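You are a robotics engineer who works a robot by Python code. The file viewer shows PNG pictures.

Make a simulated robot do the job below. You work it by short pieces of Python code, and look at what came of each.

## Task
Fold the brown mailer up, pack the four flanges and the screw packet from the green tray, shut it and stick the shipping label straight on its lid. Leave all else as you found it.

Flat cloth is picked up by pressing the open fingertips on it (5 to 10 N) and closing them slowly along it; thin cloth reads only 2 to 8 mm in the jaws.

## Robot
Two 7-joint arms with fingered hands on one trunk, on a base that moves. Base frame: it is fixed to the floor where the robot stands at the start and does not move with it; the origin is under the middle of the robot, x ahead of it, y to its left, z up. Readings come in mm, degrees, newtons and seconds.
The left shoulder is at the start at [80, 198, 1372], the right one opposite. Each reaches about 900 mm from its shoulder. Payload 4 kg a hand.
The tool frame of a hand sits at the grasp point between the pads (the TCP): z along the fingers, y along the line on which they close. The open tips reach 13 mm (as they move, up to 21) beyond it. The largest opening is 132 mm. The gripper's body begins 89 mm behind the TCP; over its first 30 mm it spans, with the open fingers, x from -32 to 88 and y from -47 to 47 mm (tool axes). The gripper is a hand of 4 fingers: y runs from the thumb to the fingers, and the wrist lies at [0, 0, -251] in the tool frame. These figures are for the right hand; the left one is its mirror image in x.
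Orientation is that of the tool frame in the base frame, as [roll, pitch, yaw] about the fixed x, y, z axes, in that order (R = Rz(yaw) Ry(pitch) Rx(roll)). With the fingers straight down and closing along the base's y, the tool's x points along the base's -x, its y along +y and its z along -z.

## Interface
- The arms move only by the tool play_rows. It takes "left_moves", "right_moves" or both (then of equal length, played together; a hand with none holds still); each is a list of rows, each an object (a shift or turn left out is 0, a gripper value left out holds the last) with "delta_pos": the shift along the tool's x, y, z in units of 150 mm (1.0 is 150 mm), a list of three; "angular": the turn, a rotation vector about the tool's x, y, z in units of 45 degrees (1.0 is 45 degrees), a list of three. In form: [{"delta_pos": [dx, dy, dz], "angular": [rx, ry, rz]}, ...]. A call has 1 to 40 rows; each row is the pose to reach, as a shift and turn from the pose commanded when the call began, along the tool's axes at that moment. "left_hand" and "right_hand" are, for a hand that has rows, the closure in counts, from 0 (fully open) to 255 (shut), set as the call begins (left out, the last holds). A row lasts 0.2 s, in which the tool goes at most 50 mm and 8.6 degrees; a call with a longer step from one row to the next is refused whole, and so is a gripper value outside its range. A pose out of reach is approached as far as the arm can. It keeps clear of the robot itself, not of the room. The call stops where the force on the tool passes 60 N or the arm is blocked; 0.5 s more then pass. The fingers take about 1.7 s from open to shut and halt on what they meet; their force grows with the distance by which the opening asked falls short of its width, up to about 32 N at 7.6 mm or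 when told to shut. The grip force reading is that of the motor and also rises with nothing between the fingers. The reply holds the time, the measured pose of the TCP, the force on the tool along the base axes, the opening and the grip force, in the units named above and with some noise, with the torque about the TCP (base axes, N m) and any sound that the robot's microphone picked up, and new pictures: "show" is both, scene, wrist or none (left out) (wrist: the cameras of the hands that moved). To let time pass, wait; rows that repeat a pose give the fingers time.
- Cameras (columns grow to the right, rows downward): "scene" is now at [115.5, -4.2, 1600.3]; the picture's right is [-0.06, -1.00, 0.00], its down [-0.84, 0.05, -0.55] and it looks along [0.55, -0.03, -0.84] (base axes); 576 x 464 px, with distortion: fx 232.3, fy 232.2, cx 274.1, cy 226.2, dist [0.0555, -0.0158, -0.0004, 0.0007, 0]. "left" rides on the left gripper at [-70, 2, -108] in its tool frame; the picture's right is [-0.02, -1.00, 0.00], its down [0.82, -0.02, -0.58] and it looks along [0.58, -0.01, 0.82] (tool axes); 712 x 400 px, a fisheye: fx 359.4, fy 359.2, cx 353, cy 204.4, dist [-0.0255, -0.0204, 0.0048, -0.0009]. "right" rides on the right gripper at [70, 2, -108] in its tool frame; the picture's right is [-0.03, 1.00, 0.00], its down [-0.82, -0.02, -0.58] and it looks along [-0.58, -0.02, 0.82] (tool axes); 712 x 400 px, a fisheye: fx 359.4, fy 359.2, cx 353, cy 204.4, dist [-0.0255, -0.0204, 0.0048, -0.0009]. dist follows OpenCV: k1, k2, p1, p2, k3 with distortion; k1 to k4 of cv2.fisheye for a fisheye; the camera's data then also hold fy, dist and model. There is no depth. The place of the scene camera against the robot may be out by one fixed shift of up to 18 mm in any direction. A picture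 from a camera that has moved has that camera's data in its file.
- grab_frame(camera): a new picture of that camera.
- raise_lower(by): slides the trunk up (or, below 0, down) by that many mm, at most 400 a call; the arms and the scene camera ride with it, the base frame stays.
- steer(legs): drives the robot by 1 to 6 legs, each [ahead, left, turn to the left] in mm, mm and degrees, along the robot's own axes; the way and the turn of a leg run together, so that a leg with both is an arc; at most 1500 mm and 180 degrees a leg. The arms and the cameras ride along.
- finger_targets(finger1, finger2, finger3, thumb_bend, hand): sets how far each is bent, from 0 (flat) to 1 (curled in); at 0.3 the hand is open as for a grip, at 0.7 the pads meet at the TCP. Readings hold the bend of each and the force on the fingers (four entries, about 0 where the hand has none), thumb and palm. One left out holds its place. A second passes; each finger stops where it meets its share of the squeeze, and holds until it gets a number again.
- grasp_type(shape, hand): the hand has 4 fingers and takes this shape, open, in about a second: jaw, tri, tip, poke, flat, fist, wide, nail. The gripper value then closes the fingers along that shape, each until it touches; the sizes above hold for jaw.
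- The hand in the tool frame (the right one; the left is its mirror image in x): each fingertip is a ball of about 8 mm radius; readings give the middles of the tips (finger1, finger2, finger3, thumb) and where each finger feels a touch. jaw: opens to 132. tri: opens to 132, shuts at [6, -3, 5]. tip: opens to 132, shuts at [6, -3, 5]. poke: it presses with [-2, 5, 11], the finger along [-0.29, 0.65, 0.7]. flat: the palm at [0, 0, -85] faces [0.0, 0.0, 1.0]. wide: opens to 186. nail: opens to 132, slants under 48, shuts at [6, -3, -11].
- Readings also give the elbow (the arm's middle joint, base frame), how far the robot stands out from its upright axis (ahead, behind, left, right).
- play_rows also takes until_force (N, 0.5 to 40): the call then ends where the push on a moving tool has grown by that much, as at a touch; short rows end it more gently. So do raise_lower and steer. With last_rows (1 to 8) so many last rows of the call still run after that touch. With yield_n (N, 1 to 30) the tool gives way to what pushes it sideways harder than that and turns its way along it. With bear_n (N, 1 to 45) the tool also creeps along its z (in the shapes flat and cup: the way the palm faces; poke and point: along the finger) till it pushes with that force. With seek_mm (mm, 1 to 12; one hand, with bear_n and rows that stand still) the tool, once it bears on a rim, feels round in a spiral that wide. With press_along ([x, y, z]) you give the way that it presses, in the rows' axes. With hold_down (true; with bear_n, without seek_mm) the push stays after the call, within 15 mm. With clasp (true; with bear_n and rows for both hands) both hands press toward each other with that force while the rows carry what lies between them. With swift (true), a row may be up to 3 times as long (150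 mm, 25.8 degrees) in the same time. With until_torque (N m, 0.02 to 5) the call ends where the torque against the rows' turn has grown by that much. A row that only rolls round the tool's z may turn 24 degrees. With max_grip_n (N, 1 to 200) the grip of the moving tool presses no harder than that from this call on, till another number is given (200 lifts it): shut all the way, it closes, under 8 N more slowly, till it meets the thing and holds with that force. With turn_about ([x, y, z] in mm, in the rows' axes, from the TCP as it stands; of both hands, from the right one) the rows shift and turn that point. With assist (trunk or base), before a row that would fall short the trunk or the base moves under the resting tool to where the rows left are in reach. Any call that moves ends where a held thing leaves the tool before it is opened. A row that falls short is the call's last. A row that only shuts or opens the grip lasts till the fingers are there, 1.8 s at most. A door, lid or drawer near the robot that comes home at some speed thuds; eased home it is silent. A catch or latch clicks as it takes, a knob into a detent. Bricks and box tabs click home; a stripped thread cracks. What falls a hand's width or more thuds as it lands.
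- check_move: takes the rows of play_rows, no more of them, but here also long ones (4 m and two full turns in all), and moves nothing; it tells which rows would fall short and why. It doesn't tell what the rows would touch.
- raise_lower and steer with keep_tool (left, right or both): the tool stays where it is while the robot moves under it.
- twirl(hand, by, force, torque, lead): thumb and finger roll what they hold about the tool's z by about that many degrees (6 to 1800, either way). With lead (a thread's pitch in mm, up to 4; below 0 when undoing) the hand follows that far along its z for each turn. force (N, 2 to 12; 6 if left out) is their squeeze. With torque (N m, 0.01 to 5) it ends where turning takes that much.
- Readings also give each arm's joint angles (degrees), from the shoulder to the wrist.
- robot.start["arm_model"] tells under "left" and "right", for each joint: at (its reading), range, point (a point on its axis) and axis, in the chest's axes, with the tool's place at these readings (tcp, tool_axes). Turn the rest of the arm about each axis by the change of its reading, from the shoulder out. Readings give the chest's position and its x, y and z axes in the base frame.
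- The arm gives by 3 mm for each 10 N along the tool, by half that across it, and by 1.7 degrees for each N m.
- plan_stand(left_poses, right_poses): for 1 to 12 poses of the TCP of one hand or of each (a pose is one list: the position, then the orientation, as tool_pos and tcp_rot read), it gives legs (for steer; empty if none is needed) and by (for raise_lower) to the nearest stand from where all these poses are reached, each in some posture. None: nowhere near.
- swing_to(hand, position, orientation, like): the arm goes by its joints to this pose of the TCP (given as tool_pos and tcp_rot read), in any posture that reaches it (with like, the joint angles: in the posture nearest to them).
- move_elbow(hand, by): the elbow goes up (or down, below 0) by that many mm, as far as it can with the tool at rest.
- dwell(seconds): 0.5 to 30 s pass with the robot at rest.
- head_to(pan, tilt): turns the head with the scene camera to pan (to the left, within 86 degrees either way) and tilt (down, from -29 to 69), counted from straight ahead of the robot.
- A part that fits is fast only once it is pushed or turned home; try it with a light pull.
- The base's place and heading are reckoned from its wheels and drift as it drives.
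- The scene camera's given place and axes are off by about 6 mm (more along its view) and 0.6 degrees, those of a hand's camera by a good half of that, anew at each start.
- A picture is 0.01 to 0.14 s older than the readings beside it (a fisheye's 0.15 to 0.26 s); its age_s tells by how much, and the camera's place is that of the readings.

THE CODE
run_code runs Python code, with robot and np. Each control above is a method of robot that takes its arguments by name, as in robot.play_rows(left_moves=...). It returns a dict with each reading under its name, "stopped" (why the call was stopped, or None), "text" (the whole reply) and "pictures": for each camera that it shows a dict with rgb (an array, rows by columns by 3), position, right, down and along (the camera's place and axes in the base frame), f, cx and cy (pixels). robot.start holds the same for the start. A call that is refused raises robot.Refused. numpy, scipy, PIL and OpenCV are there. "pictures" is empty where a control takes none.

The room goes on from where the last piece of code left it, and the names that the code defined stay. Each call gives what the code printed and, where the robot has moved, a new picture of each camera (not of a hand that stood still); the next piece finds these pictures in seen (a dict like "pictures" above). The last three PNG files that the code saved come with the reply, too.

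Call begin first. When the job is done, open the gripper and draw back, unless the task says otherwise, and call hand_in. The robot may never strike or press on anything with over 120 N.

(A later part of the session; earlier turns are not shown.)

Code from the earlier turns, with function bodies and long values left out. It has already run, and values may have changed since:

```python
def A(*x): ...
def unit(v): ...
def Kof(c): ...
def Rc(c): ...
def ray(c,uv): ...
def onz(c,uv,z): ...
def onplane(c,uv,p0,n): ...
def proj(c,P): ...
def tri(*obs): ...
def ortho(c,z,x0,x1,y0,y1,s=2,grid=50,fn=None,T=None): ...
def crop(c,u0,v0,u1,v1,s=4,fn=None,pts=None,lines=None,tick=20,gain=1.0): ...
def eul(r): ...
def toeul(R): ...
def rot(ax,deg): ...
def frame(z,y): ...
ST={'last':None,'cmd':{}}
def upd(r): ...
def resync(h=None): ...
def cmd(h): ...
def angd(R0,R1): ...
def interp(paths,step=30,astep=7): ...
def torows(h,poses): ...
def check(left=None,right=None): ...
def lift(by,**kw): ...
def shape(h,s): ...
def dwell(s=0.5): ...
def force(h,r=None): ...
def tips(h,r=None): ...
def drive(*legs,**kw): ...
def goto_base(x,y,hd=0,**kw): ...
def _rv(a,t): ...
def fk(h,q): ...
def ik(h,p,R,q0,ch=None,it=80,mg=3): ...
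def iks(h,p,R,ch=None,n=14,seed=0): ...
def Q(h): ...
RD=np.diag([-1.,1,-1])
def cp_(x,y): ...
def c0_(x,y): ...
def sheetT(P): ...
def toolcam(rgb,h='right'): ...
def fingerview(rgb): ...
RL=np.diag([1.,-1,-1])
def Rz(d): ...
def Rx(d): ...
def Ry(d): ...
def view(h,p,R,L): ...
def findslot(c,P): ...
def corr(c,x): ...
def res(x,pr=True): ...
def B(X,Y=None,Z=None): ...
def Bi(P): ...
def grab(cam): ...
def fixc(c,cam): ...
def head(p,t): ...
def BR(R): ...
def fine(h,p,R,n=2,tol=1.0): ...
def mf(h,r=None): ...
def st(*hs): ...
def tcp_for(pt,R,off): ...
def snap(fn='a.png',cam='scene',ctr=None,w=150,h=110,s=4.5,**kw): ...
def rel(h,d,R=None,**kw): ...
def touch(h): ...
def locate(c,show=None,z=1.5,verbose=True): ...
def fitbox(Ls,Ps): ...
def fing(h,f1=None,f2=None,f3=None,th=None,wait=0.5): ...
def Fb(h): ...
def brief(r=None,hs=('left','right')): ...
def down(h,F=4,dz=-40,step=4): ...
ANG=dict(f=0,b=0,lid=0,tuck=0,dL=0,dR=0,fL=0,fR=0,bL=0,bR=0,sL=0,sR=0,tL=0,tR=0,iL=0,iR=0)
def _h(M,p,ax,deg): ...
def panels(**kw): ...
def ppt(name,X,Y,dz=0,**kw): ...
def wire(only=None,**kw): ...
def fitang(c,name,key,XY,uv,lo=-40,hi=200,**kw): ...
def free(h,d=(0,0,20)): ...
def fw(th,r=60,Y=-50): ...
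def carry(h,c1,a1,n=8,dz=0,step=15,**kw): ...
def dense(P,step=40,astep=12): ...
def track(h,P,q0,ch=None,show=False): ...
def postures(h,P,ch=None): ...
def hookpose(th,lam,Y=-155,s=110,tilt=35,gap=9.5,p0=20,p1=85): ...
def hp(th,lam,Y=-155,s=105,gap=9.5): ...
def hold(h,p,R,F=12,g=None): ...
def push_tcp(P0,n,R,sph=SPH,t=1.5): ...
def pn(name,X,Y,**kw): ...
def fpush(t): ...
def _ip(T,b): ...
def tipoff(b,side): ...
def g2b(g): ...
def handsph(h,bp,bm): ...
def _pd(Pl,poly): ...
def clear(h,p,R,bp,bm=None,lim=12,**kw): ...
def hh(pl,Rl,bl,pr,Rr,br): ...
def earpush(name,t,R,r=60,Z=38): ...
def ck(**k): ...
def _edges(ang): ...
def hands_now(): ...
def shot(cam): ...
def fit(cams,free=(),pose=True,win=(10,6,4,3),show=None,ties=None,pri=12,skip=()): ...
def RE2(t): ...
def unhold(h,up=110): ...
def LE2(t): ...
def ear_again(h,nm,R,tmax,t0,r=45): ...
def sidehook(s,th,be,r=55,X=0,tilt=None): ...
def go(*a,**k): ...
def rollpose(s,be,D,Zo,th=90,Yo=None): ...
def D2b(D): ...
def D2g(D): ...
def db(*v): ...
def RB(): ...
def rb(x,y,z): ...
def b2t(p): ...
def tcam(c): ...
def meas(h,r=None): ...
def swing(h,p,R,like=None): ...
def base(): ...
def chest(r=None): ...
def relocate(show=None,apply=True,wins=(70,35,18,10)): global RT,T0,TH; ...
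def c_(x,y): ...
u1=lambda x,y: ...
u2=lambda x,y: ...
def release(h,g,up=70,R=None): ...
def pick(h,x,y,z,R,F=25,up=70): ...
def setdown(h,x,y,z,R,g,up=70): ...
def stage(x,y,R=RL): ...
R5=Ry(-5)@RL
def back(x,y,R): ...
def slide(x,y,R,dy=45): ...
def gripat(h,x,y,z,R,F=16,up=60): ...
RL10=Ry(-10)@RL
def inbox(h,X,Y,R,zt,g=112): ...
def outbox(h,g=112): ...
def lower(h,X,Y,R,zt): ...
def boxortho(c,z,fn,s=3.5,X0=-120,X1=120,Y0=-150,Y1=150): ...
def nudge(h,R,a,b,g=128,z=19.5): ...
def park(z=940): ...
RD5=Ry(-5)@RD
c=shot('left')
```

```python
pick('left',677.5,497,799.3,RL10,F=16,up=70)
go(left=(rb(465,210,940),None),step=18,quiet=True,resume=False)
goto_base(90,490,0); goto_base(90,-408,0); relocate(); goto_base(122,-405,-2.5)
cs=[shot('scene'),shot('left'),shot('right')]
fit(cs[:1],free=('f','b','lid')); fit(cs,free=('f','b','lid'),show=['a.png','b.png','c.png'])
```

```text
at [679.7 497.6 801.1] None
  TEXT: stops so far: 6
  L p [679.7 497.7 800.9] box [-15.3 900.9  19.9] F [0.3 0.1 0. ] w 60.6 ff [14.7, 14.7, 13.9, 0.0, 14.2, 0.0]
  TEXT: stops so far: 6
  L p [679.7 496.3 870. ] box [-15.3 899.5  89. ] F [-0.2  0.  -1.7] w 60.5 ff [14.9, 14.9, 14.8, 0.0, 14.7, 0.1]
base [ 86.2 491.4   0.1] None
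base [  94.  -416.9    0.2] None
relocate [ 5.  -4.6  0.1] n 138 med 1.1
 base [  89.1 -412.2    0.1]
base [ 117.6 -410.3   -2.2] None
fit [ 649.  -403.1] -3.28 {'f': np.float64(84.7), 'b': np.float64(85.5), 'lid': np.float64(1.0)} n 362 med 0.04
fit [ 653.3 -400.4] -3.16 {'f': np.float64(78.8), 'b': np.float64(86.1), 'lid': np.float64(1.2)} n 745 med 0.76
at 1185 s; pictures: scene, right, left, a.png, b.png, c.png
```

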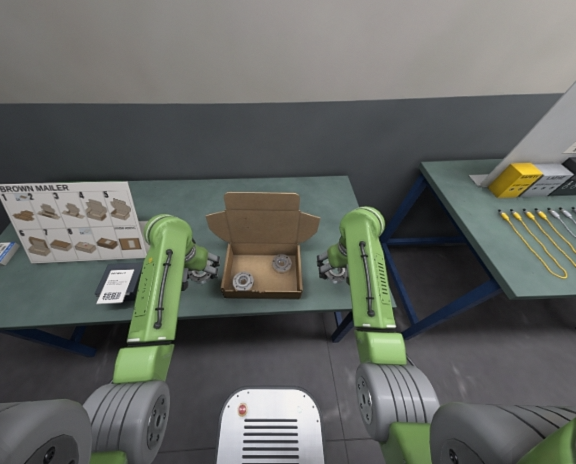

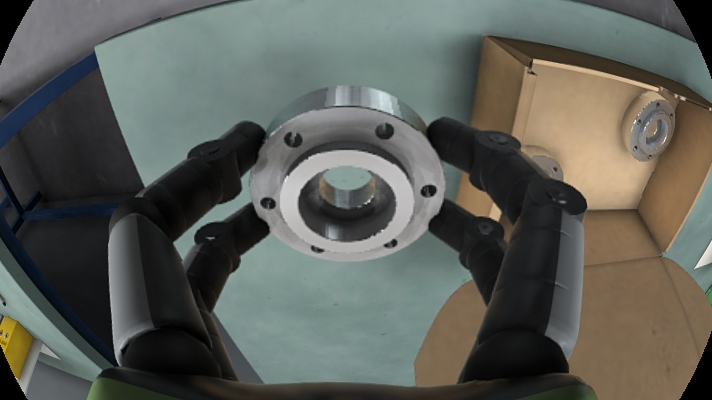

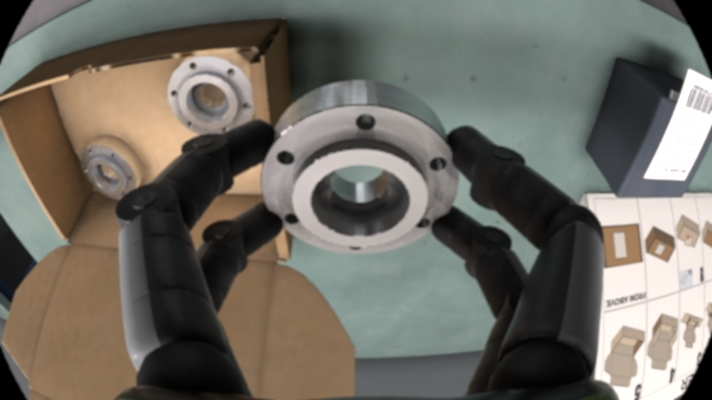

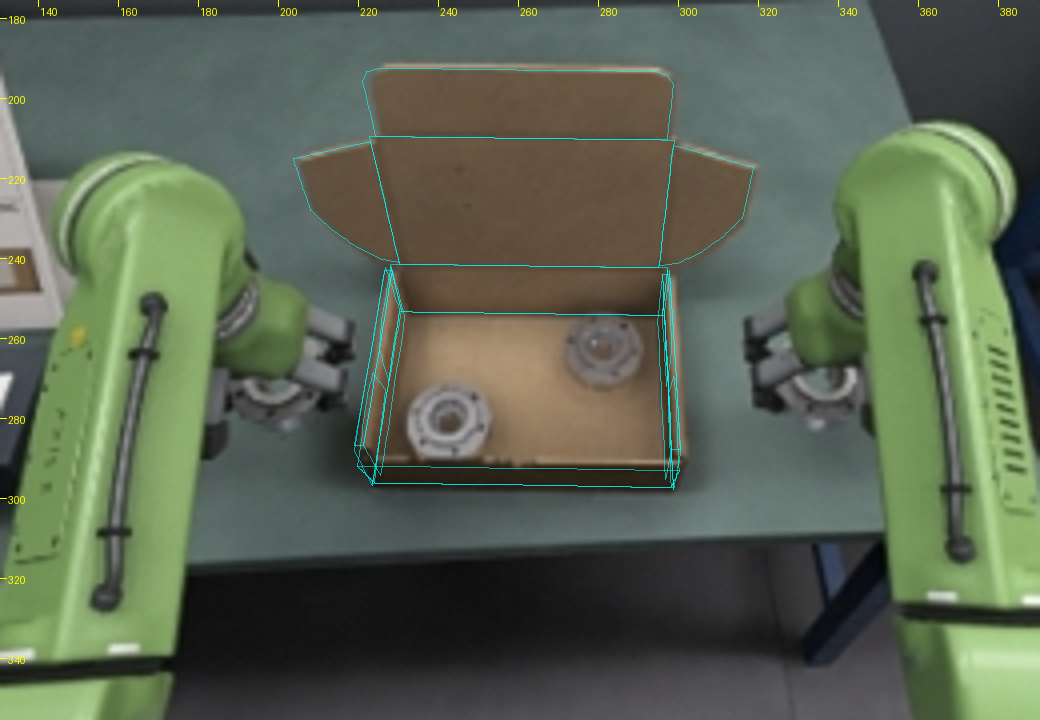

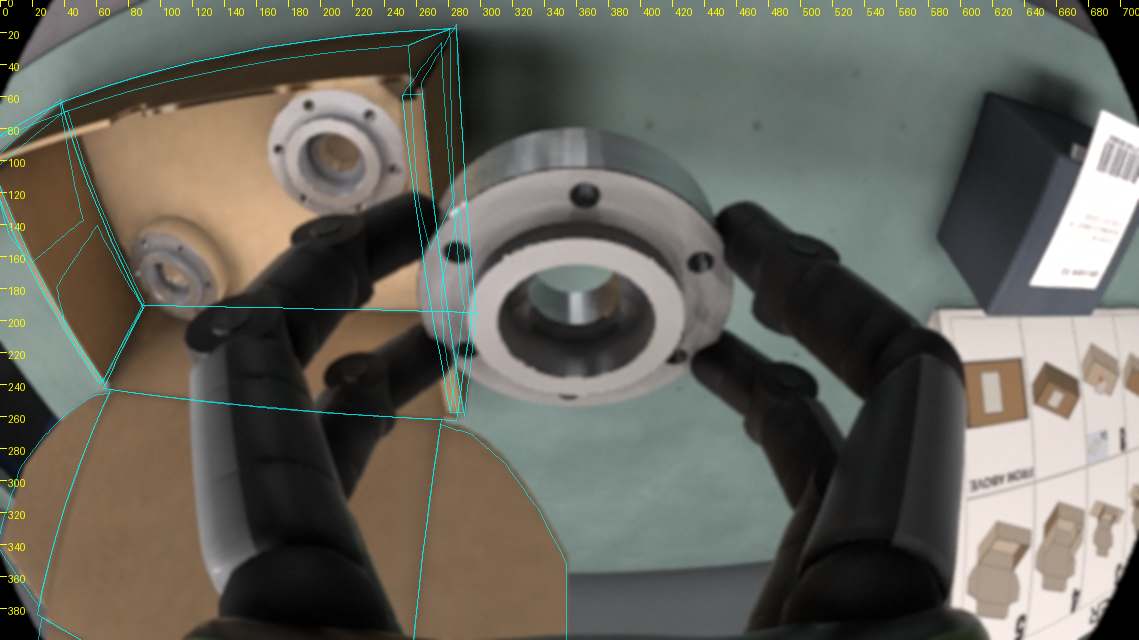

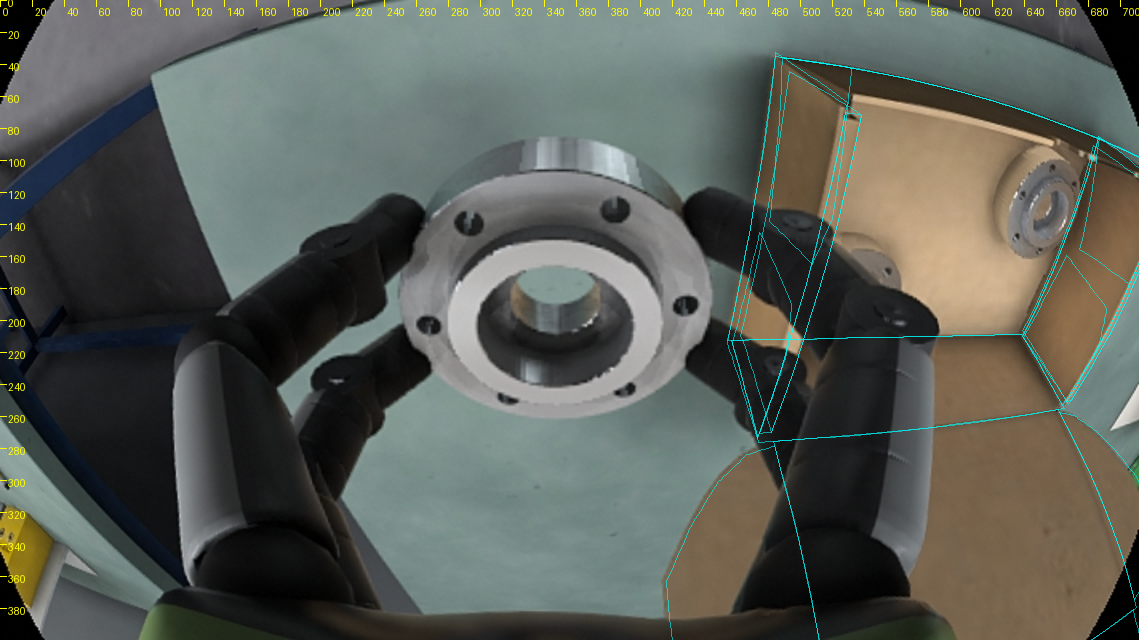

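```python
ANG['f']=85; fit(cs,free=('b','lid'),win=(5,4,3))
go(left=(B(-70,240,160),None),step=15,quiet=True,resume=False)
def inbox(h,X,Y,R,zt):
    go(**{h:[(B(X-25,Y,135),R),(B(X,Y,112),R)]},step=15,resume=False,quiet=True)
    lower(h,X,Y,R,zt)
inbox('right',-34,-52,BR(RD5),21)
```

```text
fit [ 653.7 -400.3] -3.12 {'b': np.float64(86.4), 'lid': np.float64(0.9)} n 757 med 0.75
  TEXT: stops so far: 7 | stopped in row 4 (left hand): the arm was blocked (arm near the robot's body)
  L p [ 595.2 -191.5  940.3] box [-69.8 205.2 159.3] F [-0.4  0.1 -2.2] w 60.6 ff [14.9, 15.5, 16.0, 0.0, 14.8, 0.0]
Traceback (most recent call last):
  File "code132", line 2, in <module>
    go(left=(B(-70,240,160),None),step=15,quiet=True,resume=False)
    ~~^^^^^^^^^^^^^^^^^^^^^^^^^^^^^^^^^^^^^^^^^^^^^^^^^^^^^^^^^^^^
  File "code70", line 5, in go
    if r['stopped'] and 'as much as was asked' not in r['stopped'] and 'held thing left' not in r['stopped']: raise RuntimeError(r['stopped'])
                                                                                                              ^^^^^^^^^^^^^^^^^^^^^^^^^^^^^^^^
RuntimeError: stopped in row 4 (left hand): the arm was blocked (arm near the robot's body); the commanded pose is now the measured one
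at 1186 s; pictures: scene, right, left
```

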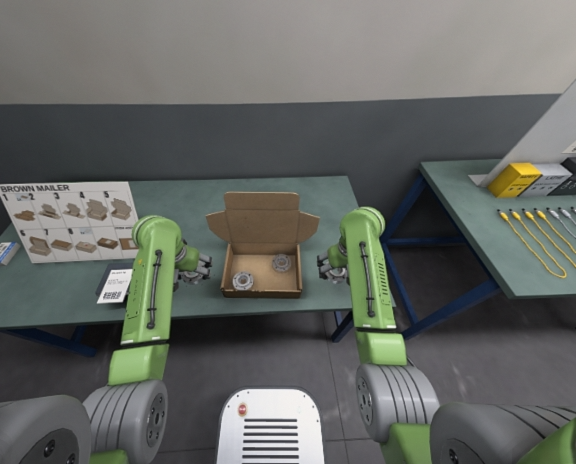

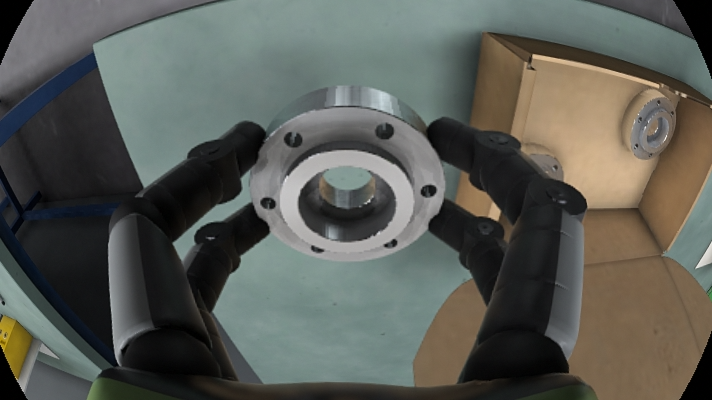

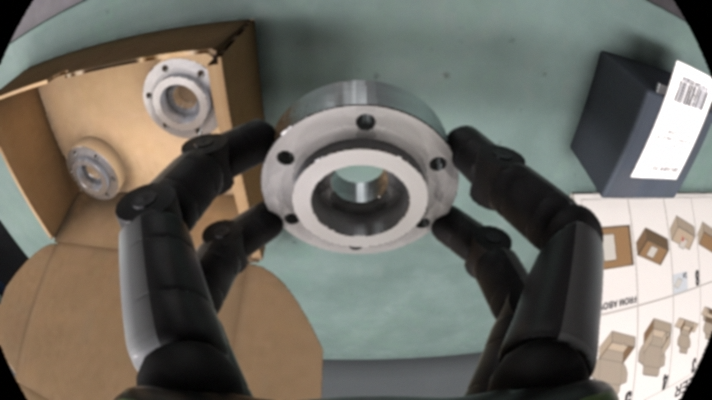

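```python
print(Q('left'),Q('right'))
r=upd(robot.move_elbow(hand='left',by=-35)); resync('left'); print(Q('left'),r['stopped'])
def inbox(h,X,Y,R,zt):
    go(**{h:[(B(X-25,Y,135),R),(B(X,Y,112),R)]},step=15,resume=False,quiet=True)
    lower(h,X,Y,R,zt)
inbox('right',-34,-52,BR(RD5),21)
```

```text
[   6.7  -41.9   91.3   54.2   38.9 -114.6  -58.8] [   1.1  -30.7   80.    58.    46.  -128.5  -45.1]
[   6.7  -41.8   91.2   54.1   38.9 -114.5  -58.8] None
 mid [-34.2 -52.1  33.1] [ 0.2  0.4 -2.4] None
 down [-34.2 -52.3  19.1] [ 0.8 -0.2 -1.9] True
at 1201 s; pictures: scene, right
```

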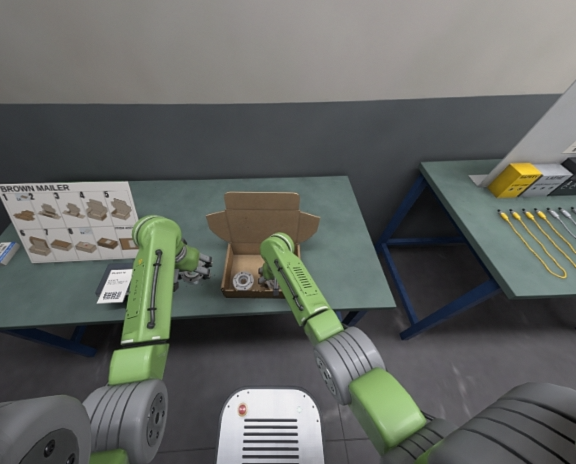

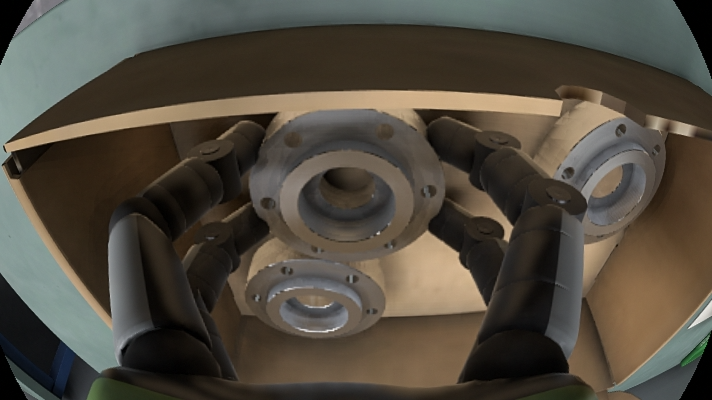

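```python
outbox('right',117)
cr=shot('right')
go(right=(B(-40,-220,140),None),quiet=True,step=20)
go(left=(B(-10,190,130),BR(RL10)),step=8,quiet=True,resume=False)
r=upd(robot.move_elbow(hand='left',by=-30)); resync('left'); print(Q('left'),r['stopped'])
fit([shot('scene'),shot('right'),cr],free=('b','lid')); boxortho(cr,23,'c.png')
```

```text
out [-0.2 -1.   0. ] None
[   3.   -23.6   80.9   41.9   35.2 -108.4  -58.9] None
fit [ 650.3 -402.3] -3.01 {'b': np.float64(85.6), 'lid': np.float64(1.4)} n 728 med 0.73
at 1212 s; pictures: scene, right, left, c.png
```

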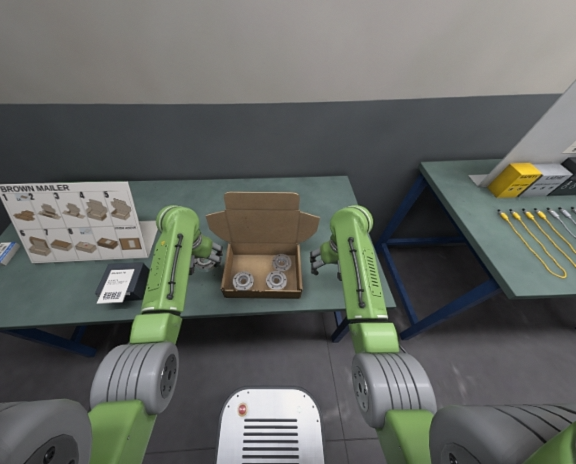

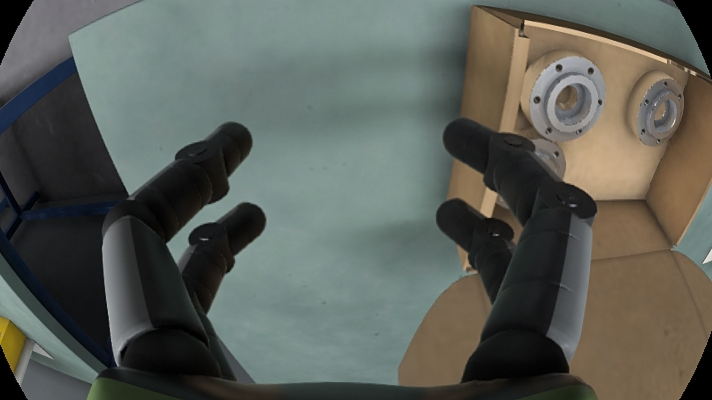

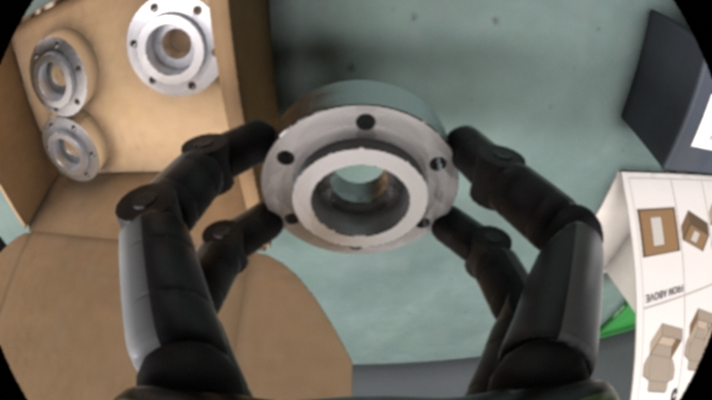

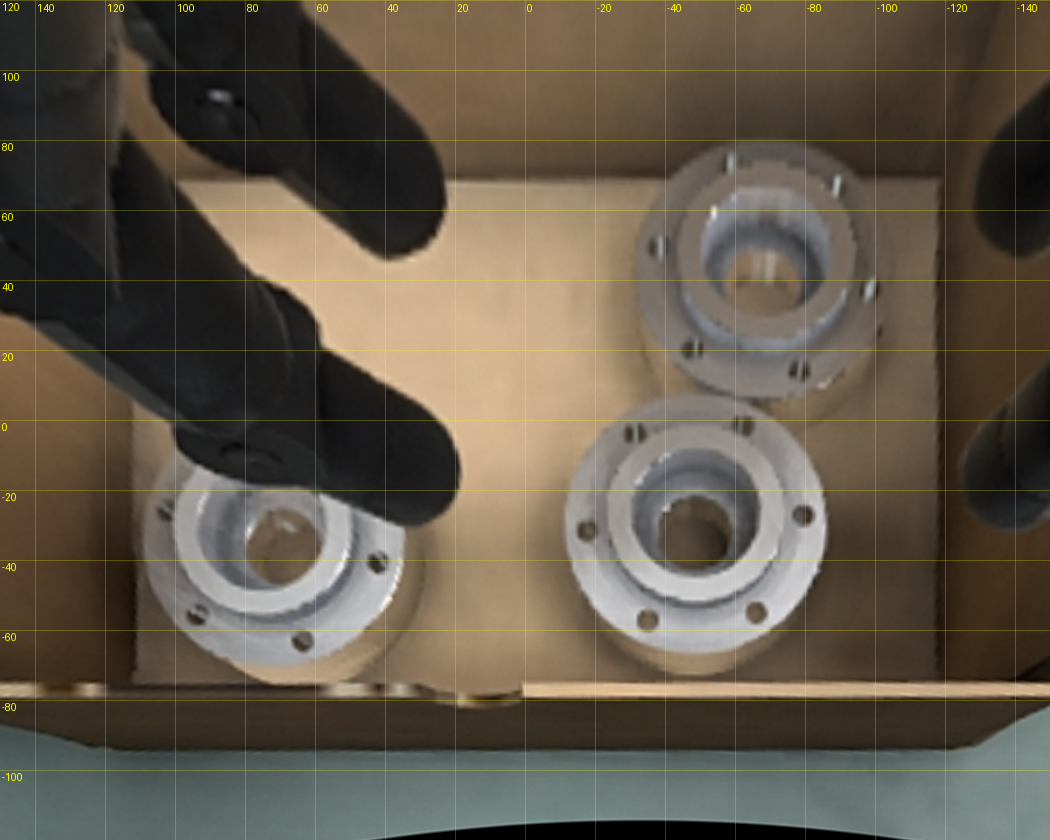

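```python
go(left=[(B(10,60,135),BR(RL10)),(B(40,48,112),BR(RL10))],step=15,resume=False,quiet=True,hold=2)
cl=shot('left'); fit([cl],free=('b',),win=(5,4,3),show=['a.png']); boxortho(cl,23,'c.png')
```

```text
fit [ 652.8 -404.5] -3.03 {'b': np.float64(87.4)} n 102 med 0.64
at 1215 s; pictures: scene, left, a.png, c.png
```

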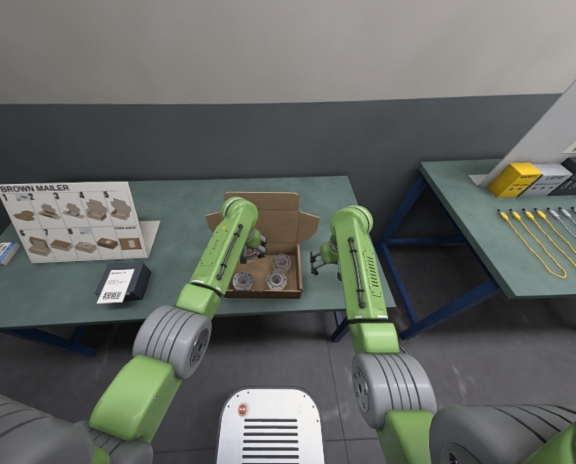

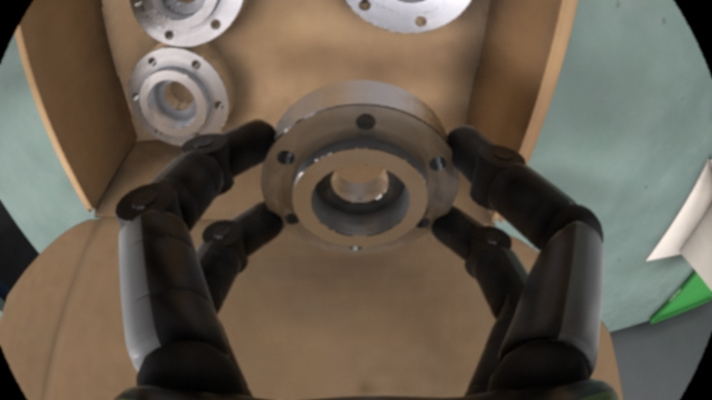

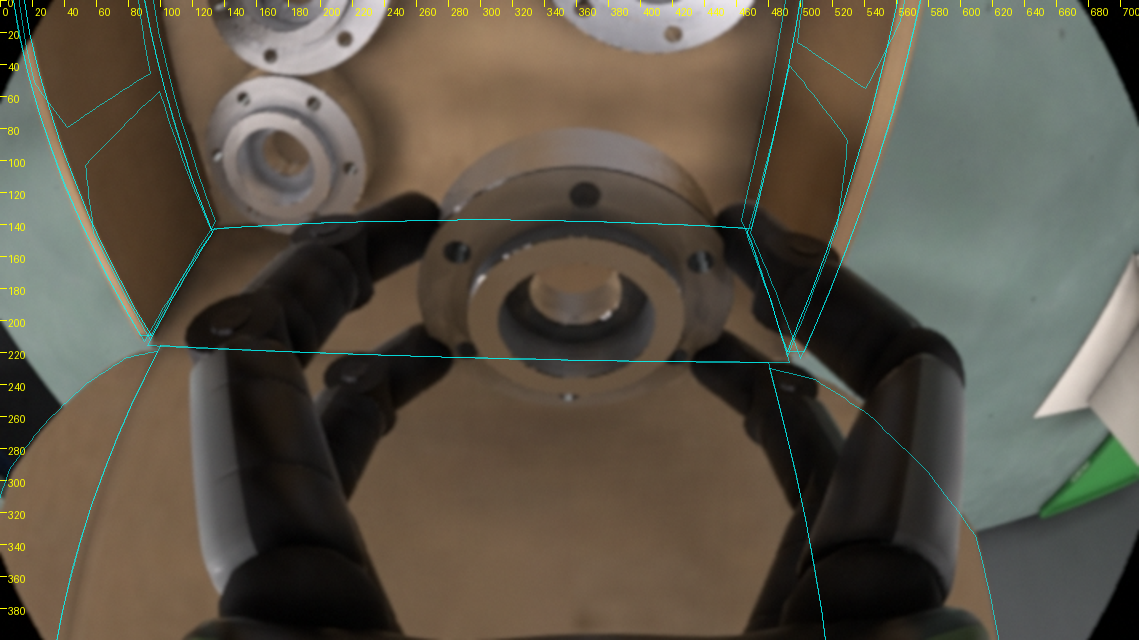

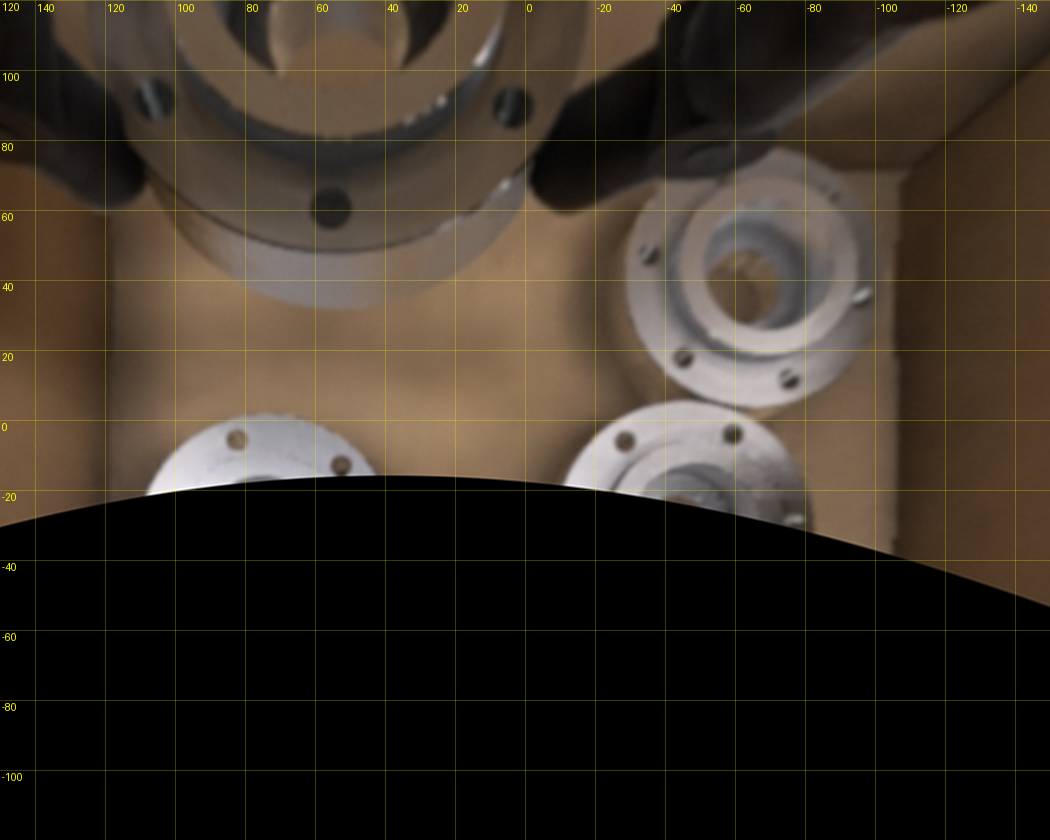

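```python
lower('left',41.5,52,BR(RL10),22)
outbox('left',117)
go(left=(B(-30,0,135),BR(RL)),hold=3,quiet=True,lg=0,step=20)
cl=shot('left'); fit([cl],free=('b',),win=(6,4,3)); boxortho(cl,23,'c.png')
```

```text
mid [43.6 51.8 33. ] [-0.1  0.  -2.1] None
 down [41.5 51.9 23.2] [-0.7  0.5  0.1] True
 out [-0.2 -0.6  0.5] None
fit [ 650.  -405.6] -2.71 {'b': np.float64(85.7)} n 189 med 0.71
at 1231 s; pictures: scene, left, c.png
```

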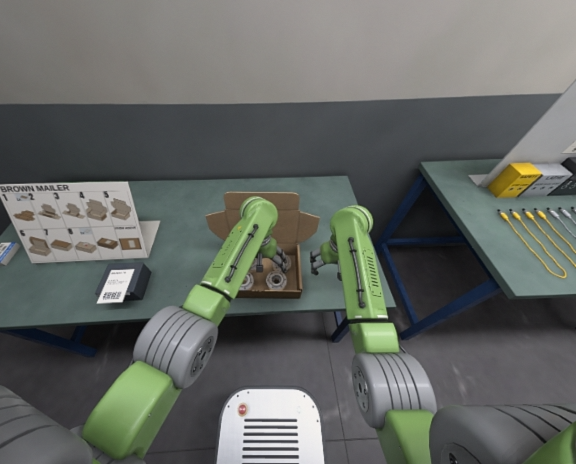

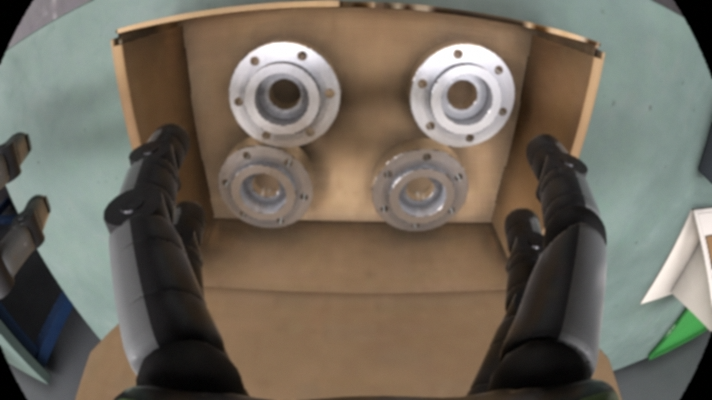

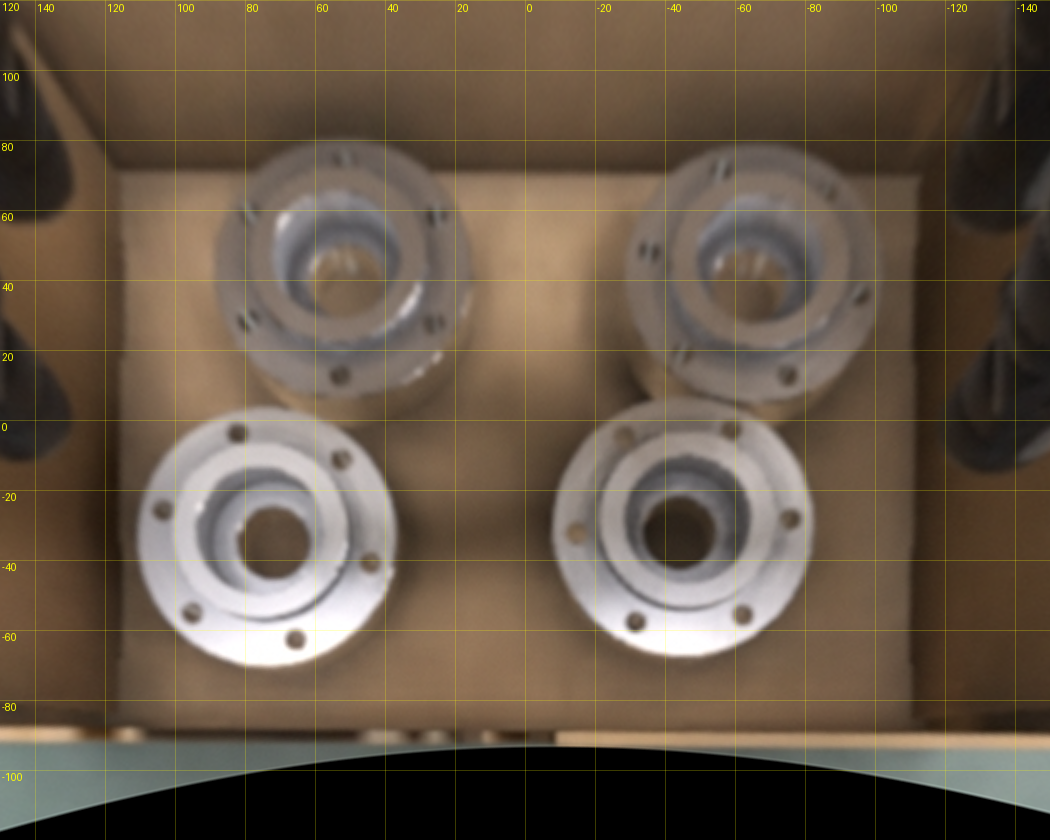

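```python
def spread(h,X,Y0,Y1,R,z,g=184):
    go(**{h:[(B(X-10,Y0,110),R),(B(X,Y0,55),R)],h[0]+'g':250},step=12,quiet=True,hold=5,max_grip_n=5); fine(h,B(X,Y0,48),R)
    r=go(**{h:(cmd(h)[0]+A(0,0,z-48),R)},step=3,until_force=4,quiet=True,pre=False); print(' low',Bi(meas(h)[0]),r['stopped'])
    if r['stopped'] and Bi(meas(h)[0])[2]>z+3: raise RuntimeError('touch')
    d=B(0,Y1,0)-B(0,Y0,0)
    go(**{h:(cmd(h)[0]+d,R)},step=2,quiet=True,pre=False)
    for gg in (225,203,g): go(**{h:(None,None),h[0]+'g':gg},hold=2,quiet=True,pre=False)
    print(' spread',Bi(meas(h)[0]),mf(h),ST['last'][h+'_fingertips'])
    go(**{h:(None,None),h[0]+'g':215},hold=2,quiet=True,pre=False)
    go(**{h:(cmd(h)[0]+A(0,0,40),R)},step=10,quiet=True,pre=False)
spread('left',-33,14,4,BR(R5),21)
spread('left',43,-6,3.5,BR(RL10),22)
go(left=[(B(30,0,110),BR(RL10)),(B(-30,0,135),BR(RL))],hold=1,quiet=True,step=20); go(left=(None,None),lg=0,hold=5,quiet=True)
cl=shot('left'); fit([cl],free=('b',),win=(6,4,3)); boxortho(cl,23,'c.png')
```

```text
low [-34.1  14.2  20.4] None
 spread [-36.    2.7  20.5] [0.5 0.2 1.6] [[-18.2, 27.2, 5.5], [17.9, 27.3, 5.1], [18.0, -29.0, 4.9], [-17.5, -26.5, 6.0]]
 low [43.2 -6.  22.7] None
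 spread [43.6  2.3 22.2] [-0.4  0.3  0.9] [[-17.5, 28.7, 6.0], [17.6, 27.0, 6.2], [17.4, -25.6, 4.9], [-17.6, -27.8, 5.6]]
fit [ 650.5 -403.9] -2.1 {'b': np.float64(86.0)} n 200 med 0.69
at 1268 s; pictures: scene, c.png
```

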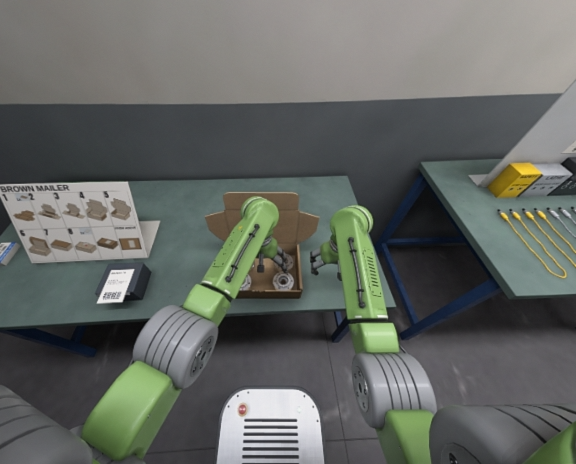

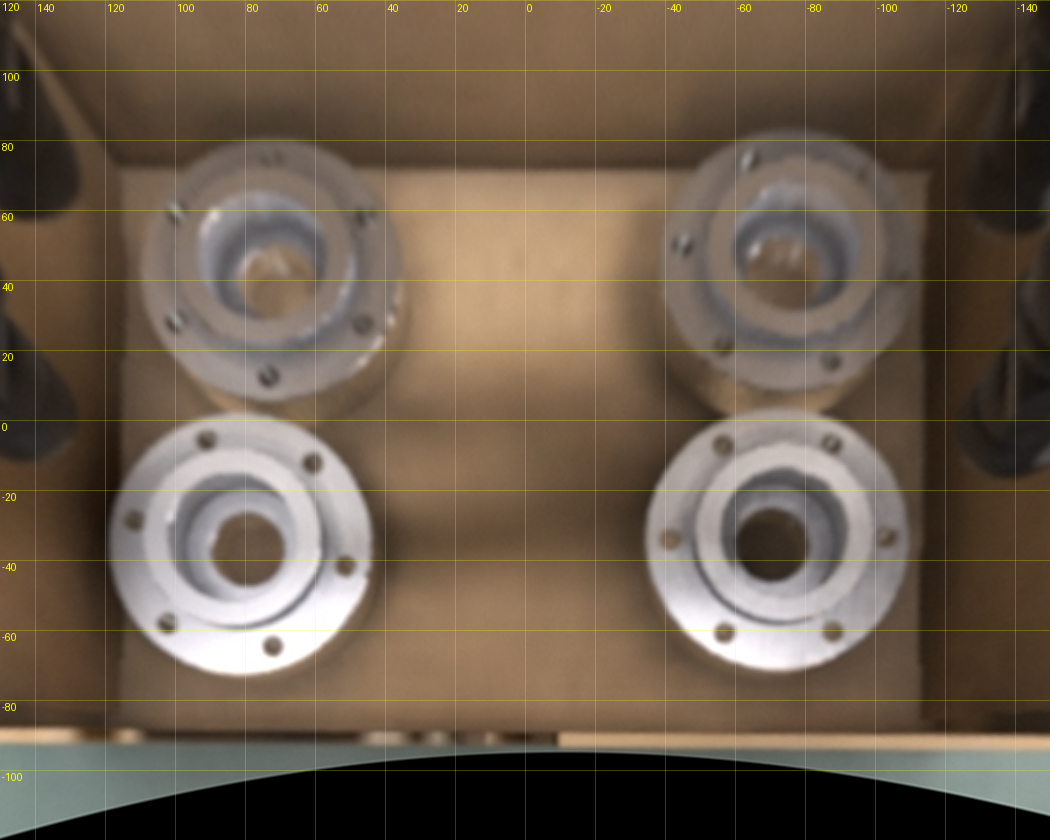

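```python
go(left=(rb(500,200,920),RB()@Rz(90)@RL),right=(rb(490,-210,930),RB()@RD),step=15,quiet=True)
print(Q('left'),Q('right'))
goto_base(70,-405,0); goto_base(70,450,0); relocate(); goto_base(200,460,0); print(ST['last']['stands out'],meas('right')[0],meas('left')[0])
```

```text
[   0.4  -21.4   96.5   17.3   37.3 -113.3   37.1] [   1.8  -21.4   80.4   44.7   46.9 -130.2  -44.8]
base [  71.3 -404.8   -0.1] None
base [ 70.1 451.7  -0.3] None
relocate [-6.4  1.   0.2] n 134 med 1.4
 base [ 76.5 450.7  -0.5]
base [209.  461.7  -0.2] None
[582.0, 275.0, 275.0, 284.0] [694.6 244.9 932.1] [706.8 656.2 919.7]
at 1280 s; pictures: scene, right, left
```

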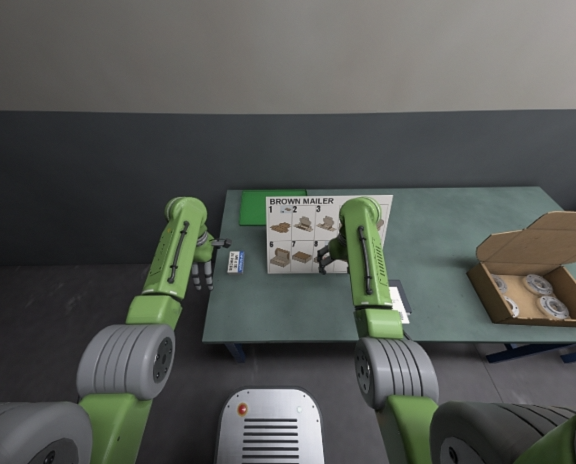

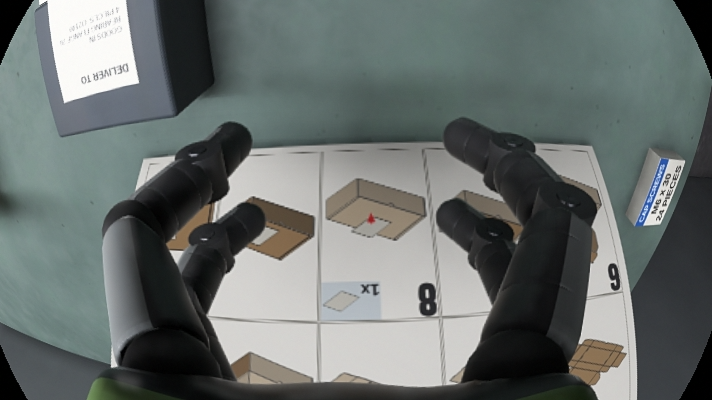

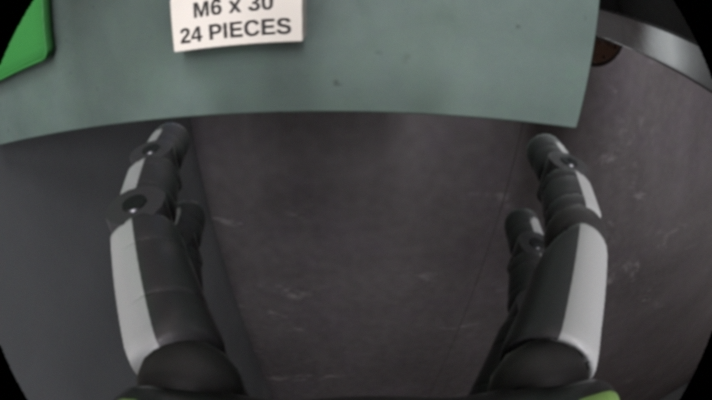

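```python
RL90=Rz(90)@RL
go(left=[(A(770,605,890),RL90),(A(785,595,850),RL90)],lg=55,hold=3,step=20)
c=shot('left'); ortho(c,806,700,880,510,680,s=4,grid=20,fn='c.png'); print(Q('left'))
```

```text
TEXT: stops so far: 7
  L p [780.3 596.7 849.7] box [  93.1 1004.7   68.7] F [ 0.5  0.1 -0. ] w 101.6 ff [0.0, 0.0, 0.1, 0.0, 0.0, 0.1]
[ -6.7   8.7  64.3   9.6  30.2 -99.   37.3]
at 1283 s; pictures: scene, left, c.png
```

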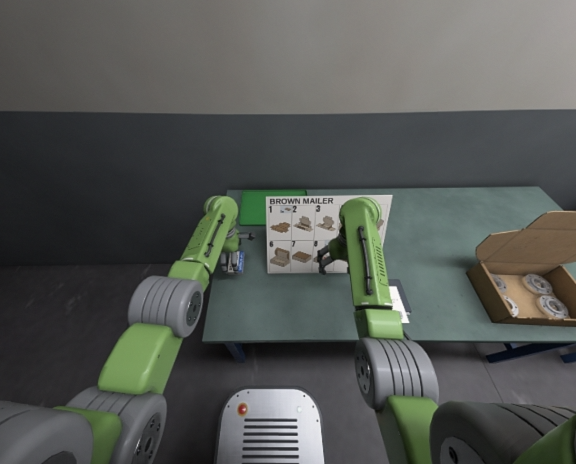

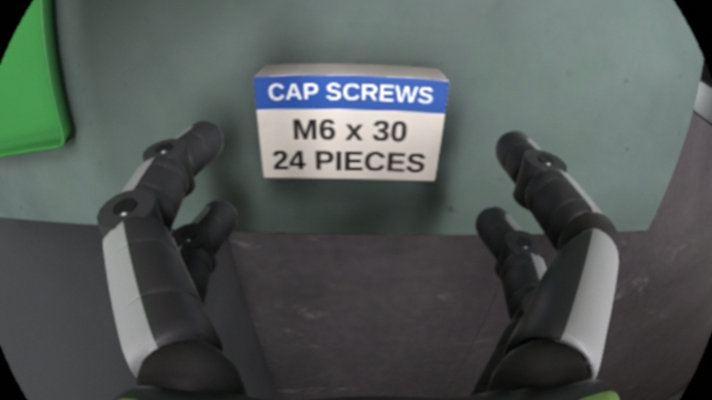

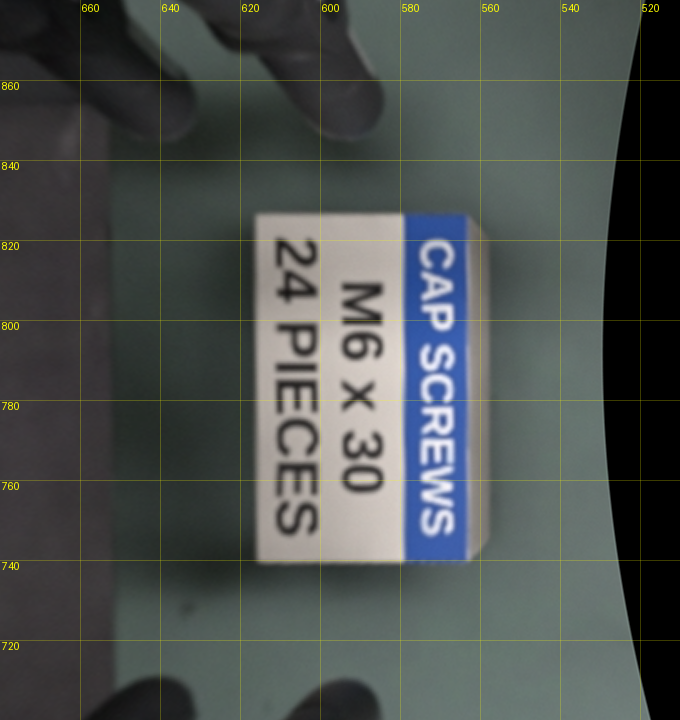

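```python
pick('left',783,589.7,801,RL90,F=14,up=70)
go(left=(rb(510,200,930),None),step=15,quiet=True,resume=False)
goto_base(70,460,0); goto_base(70,-408,0); relocate(); goto_base(118,-420,-2)
cs=[shot('scene'),shot('left'),shot('right')]
fit(cs[:1],free=('b','lid')); fit(cs,free=('b','lid'),show=['a.png'])
print(Q('left'),Q('right'))
```

```text
at [783.2 588.7 799.3] None
  TEXT: stops so far: 7
  L p [783.3 588.8 799.6] box [ 96.4 996.9  18.6] F [0.3 0.2 0. ] w 83.7 ff [12.6, 11.7, 13.0, 0.0, 10.9, 0.1]
  TEXT: stops so far: 7
  L p [785.1 589.7 870.3] box [ 98.2 997.9  89.3] F [ 0.1 -0.2 -1.8] w 83.6 ff [12.5, 11.9, 13.3, 0.0, 11.0, 0.0]
base [ 66.2 457.9  -0. ] None
base [  70.2 -416.1   -0.7] None
relocate [6.3 3.5 0.1] n 117 med 1.5
 base [  63.8 -419.6   -0.8]
base [ 115.1 -420.3   -1.7] None
fit [ 649.7 -404.6] -2.73 {'b': np.float64(84.3), 'lid': np.float64(2.6)} n 323 med 0.03
fit [ 654.1 -405.3] -2.69 {'b': np.float64(86.6), 'lid': np.float64(0.6)} n 593 med 0.72
[   0.9  -16.5   95.8   13.6   37.2 -113.6   37.2] [   1.9  -21.5   80.6   44.8   47.  -130.4  -44.8]
at 1301 s; pictures: scene, right, left, a.png
```

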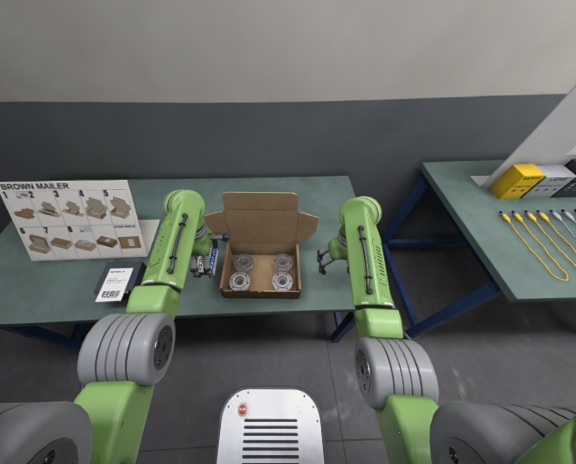

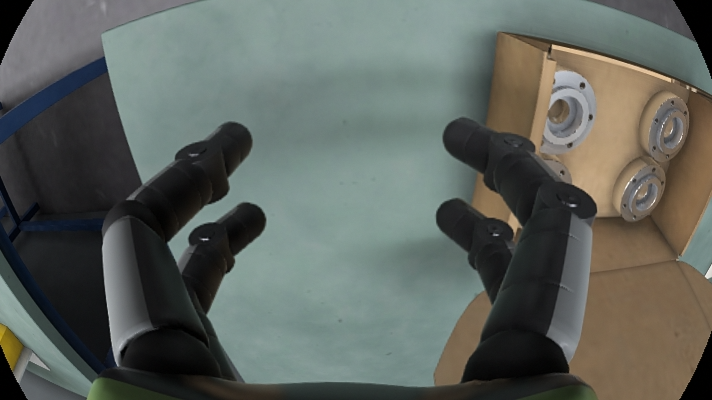

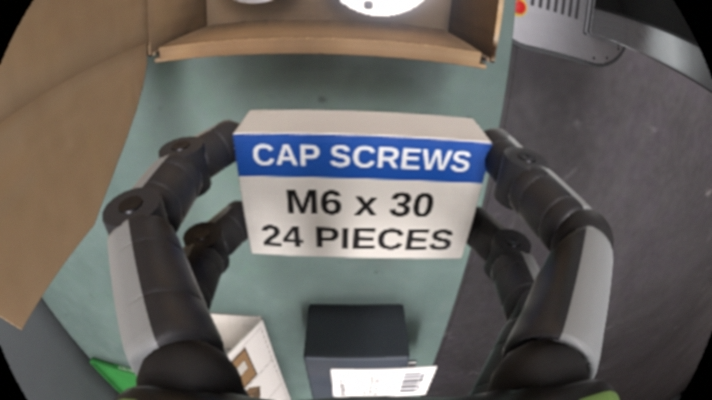

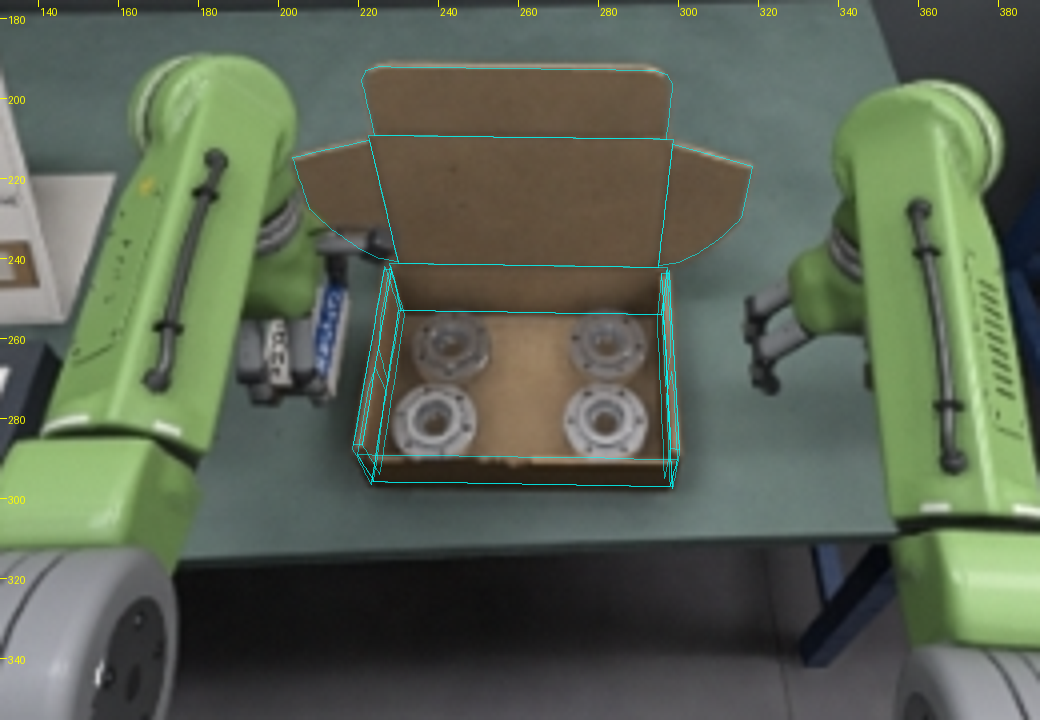

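```python
R=BR(RL90)
go(left=[(B(-15,120,135),R),(B(-3,1,112),R)],step=12,resume=False,quiet=True,hold=2)
print(Q('left'))
cl=shot('left'); fit([cl],free=('b',),win=(6,4,3),show=['a.png']); boxortho(cl,23,'c.png')
print(clear('left',B(-2,1,21),R,0.43,lim=30))
```

```text
[ -20.5   -0.1   80.3    7.    33.2 -105.1   52.9]
fit [ 649.9 -404.3] -2.06 {'b': np.float64(85.8)} n 92 med 0.48
{'base': (5, 'f+tip'), 'f': (25, 'f-tip'), 'b': (28, 'f+tip'), 'lid': (28, 'wrist'), 'tuck': (26, 'wrist'), 'table': (8, 'f+tip')}
at 1305 s; pictures: scene, right, left, a.png, c.png
```

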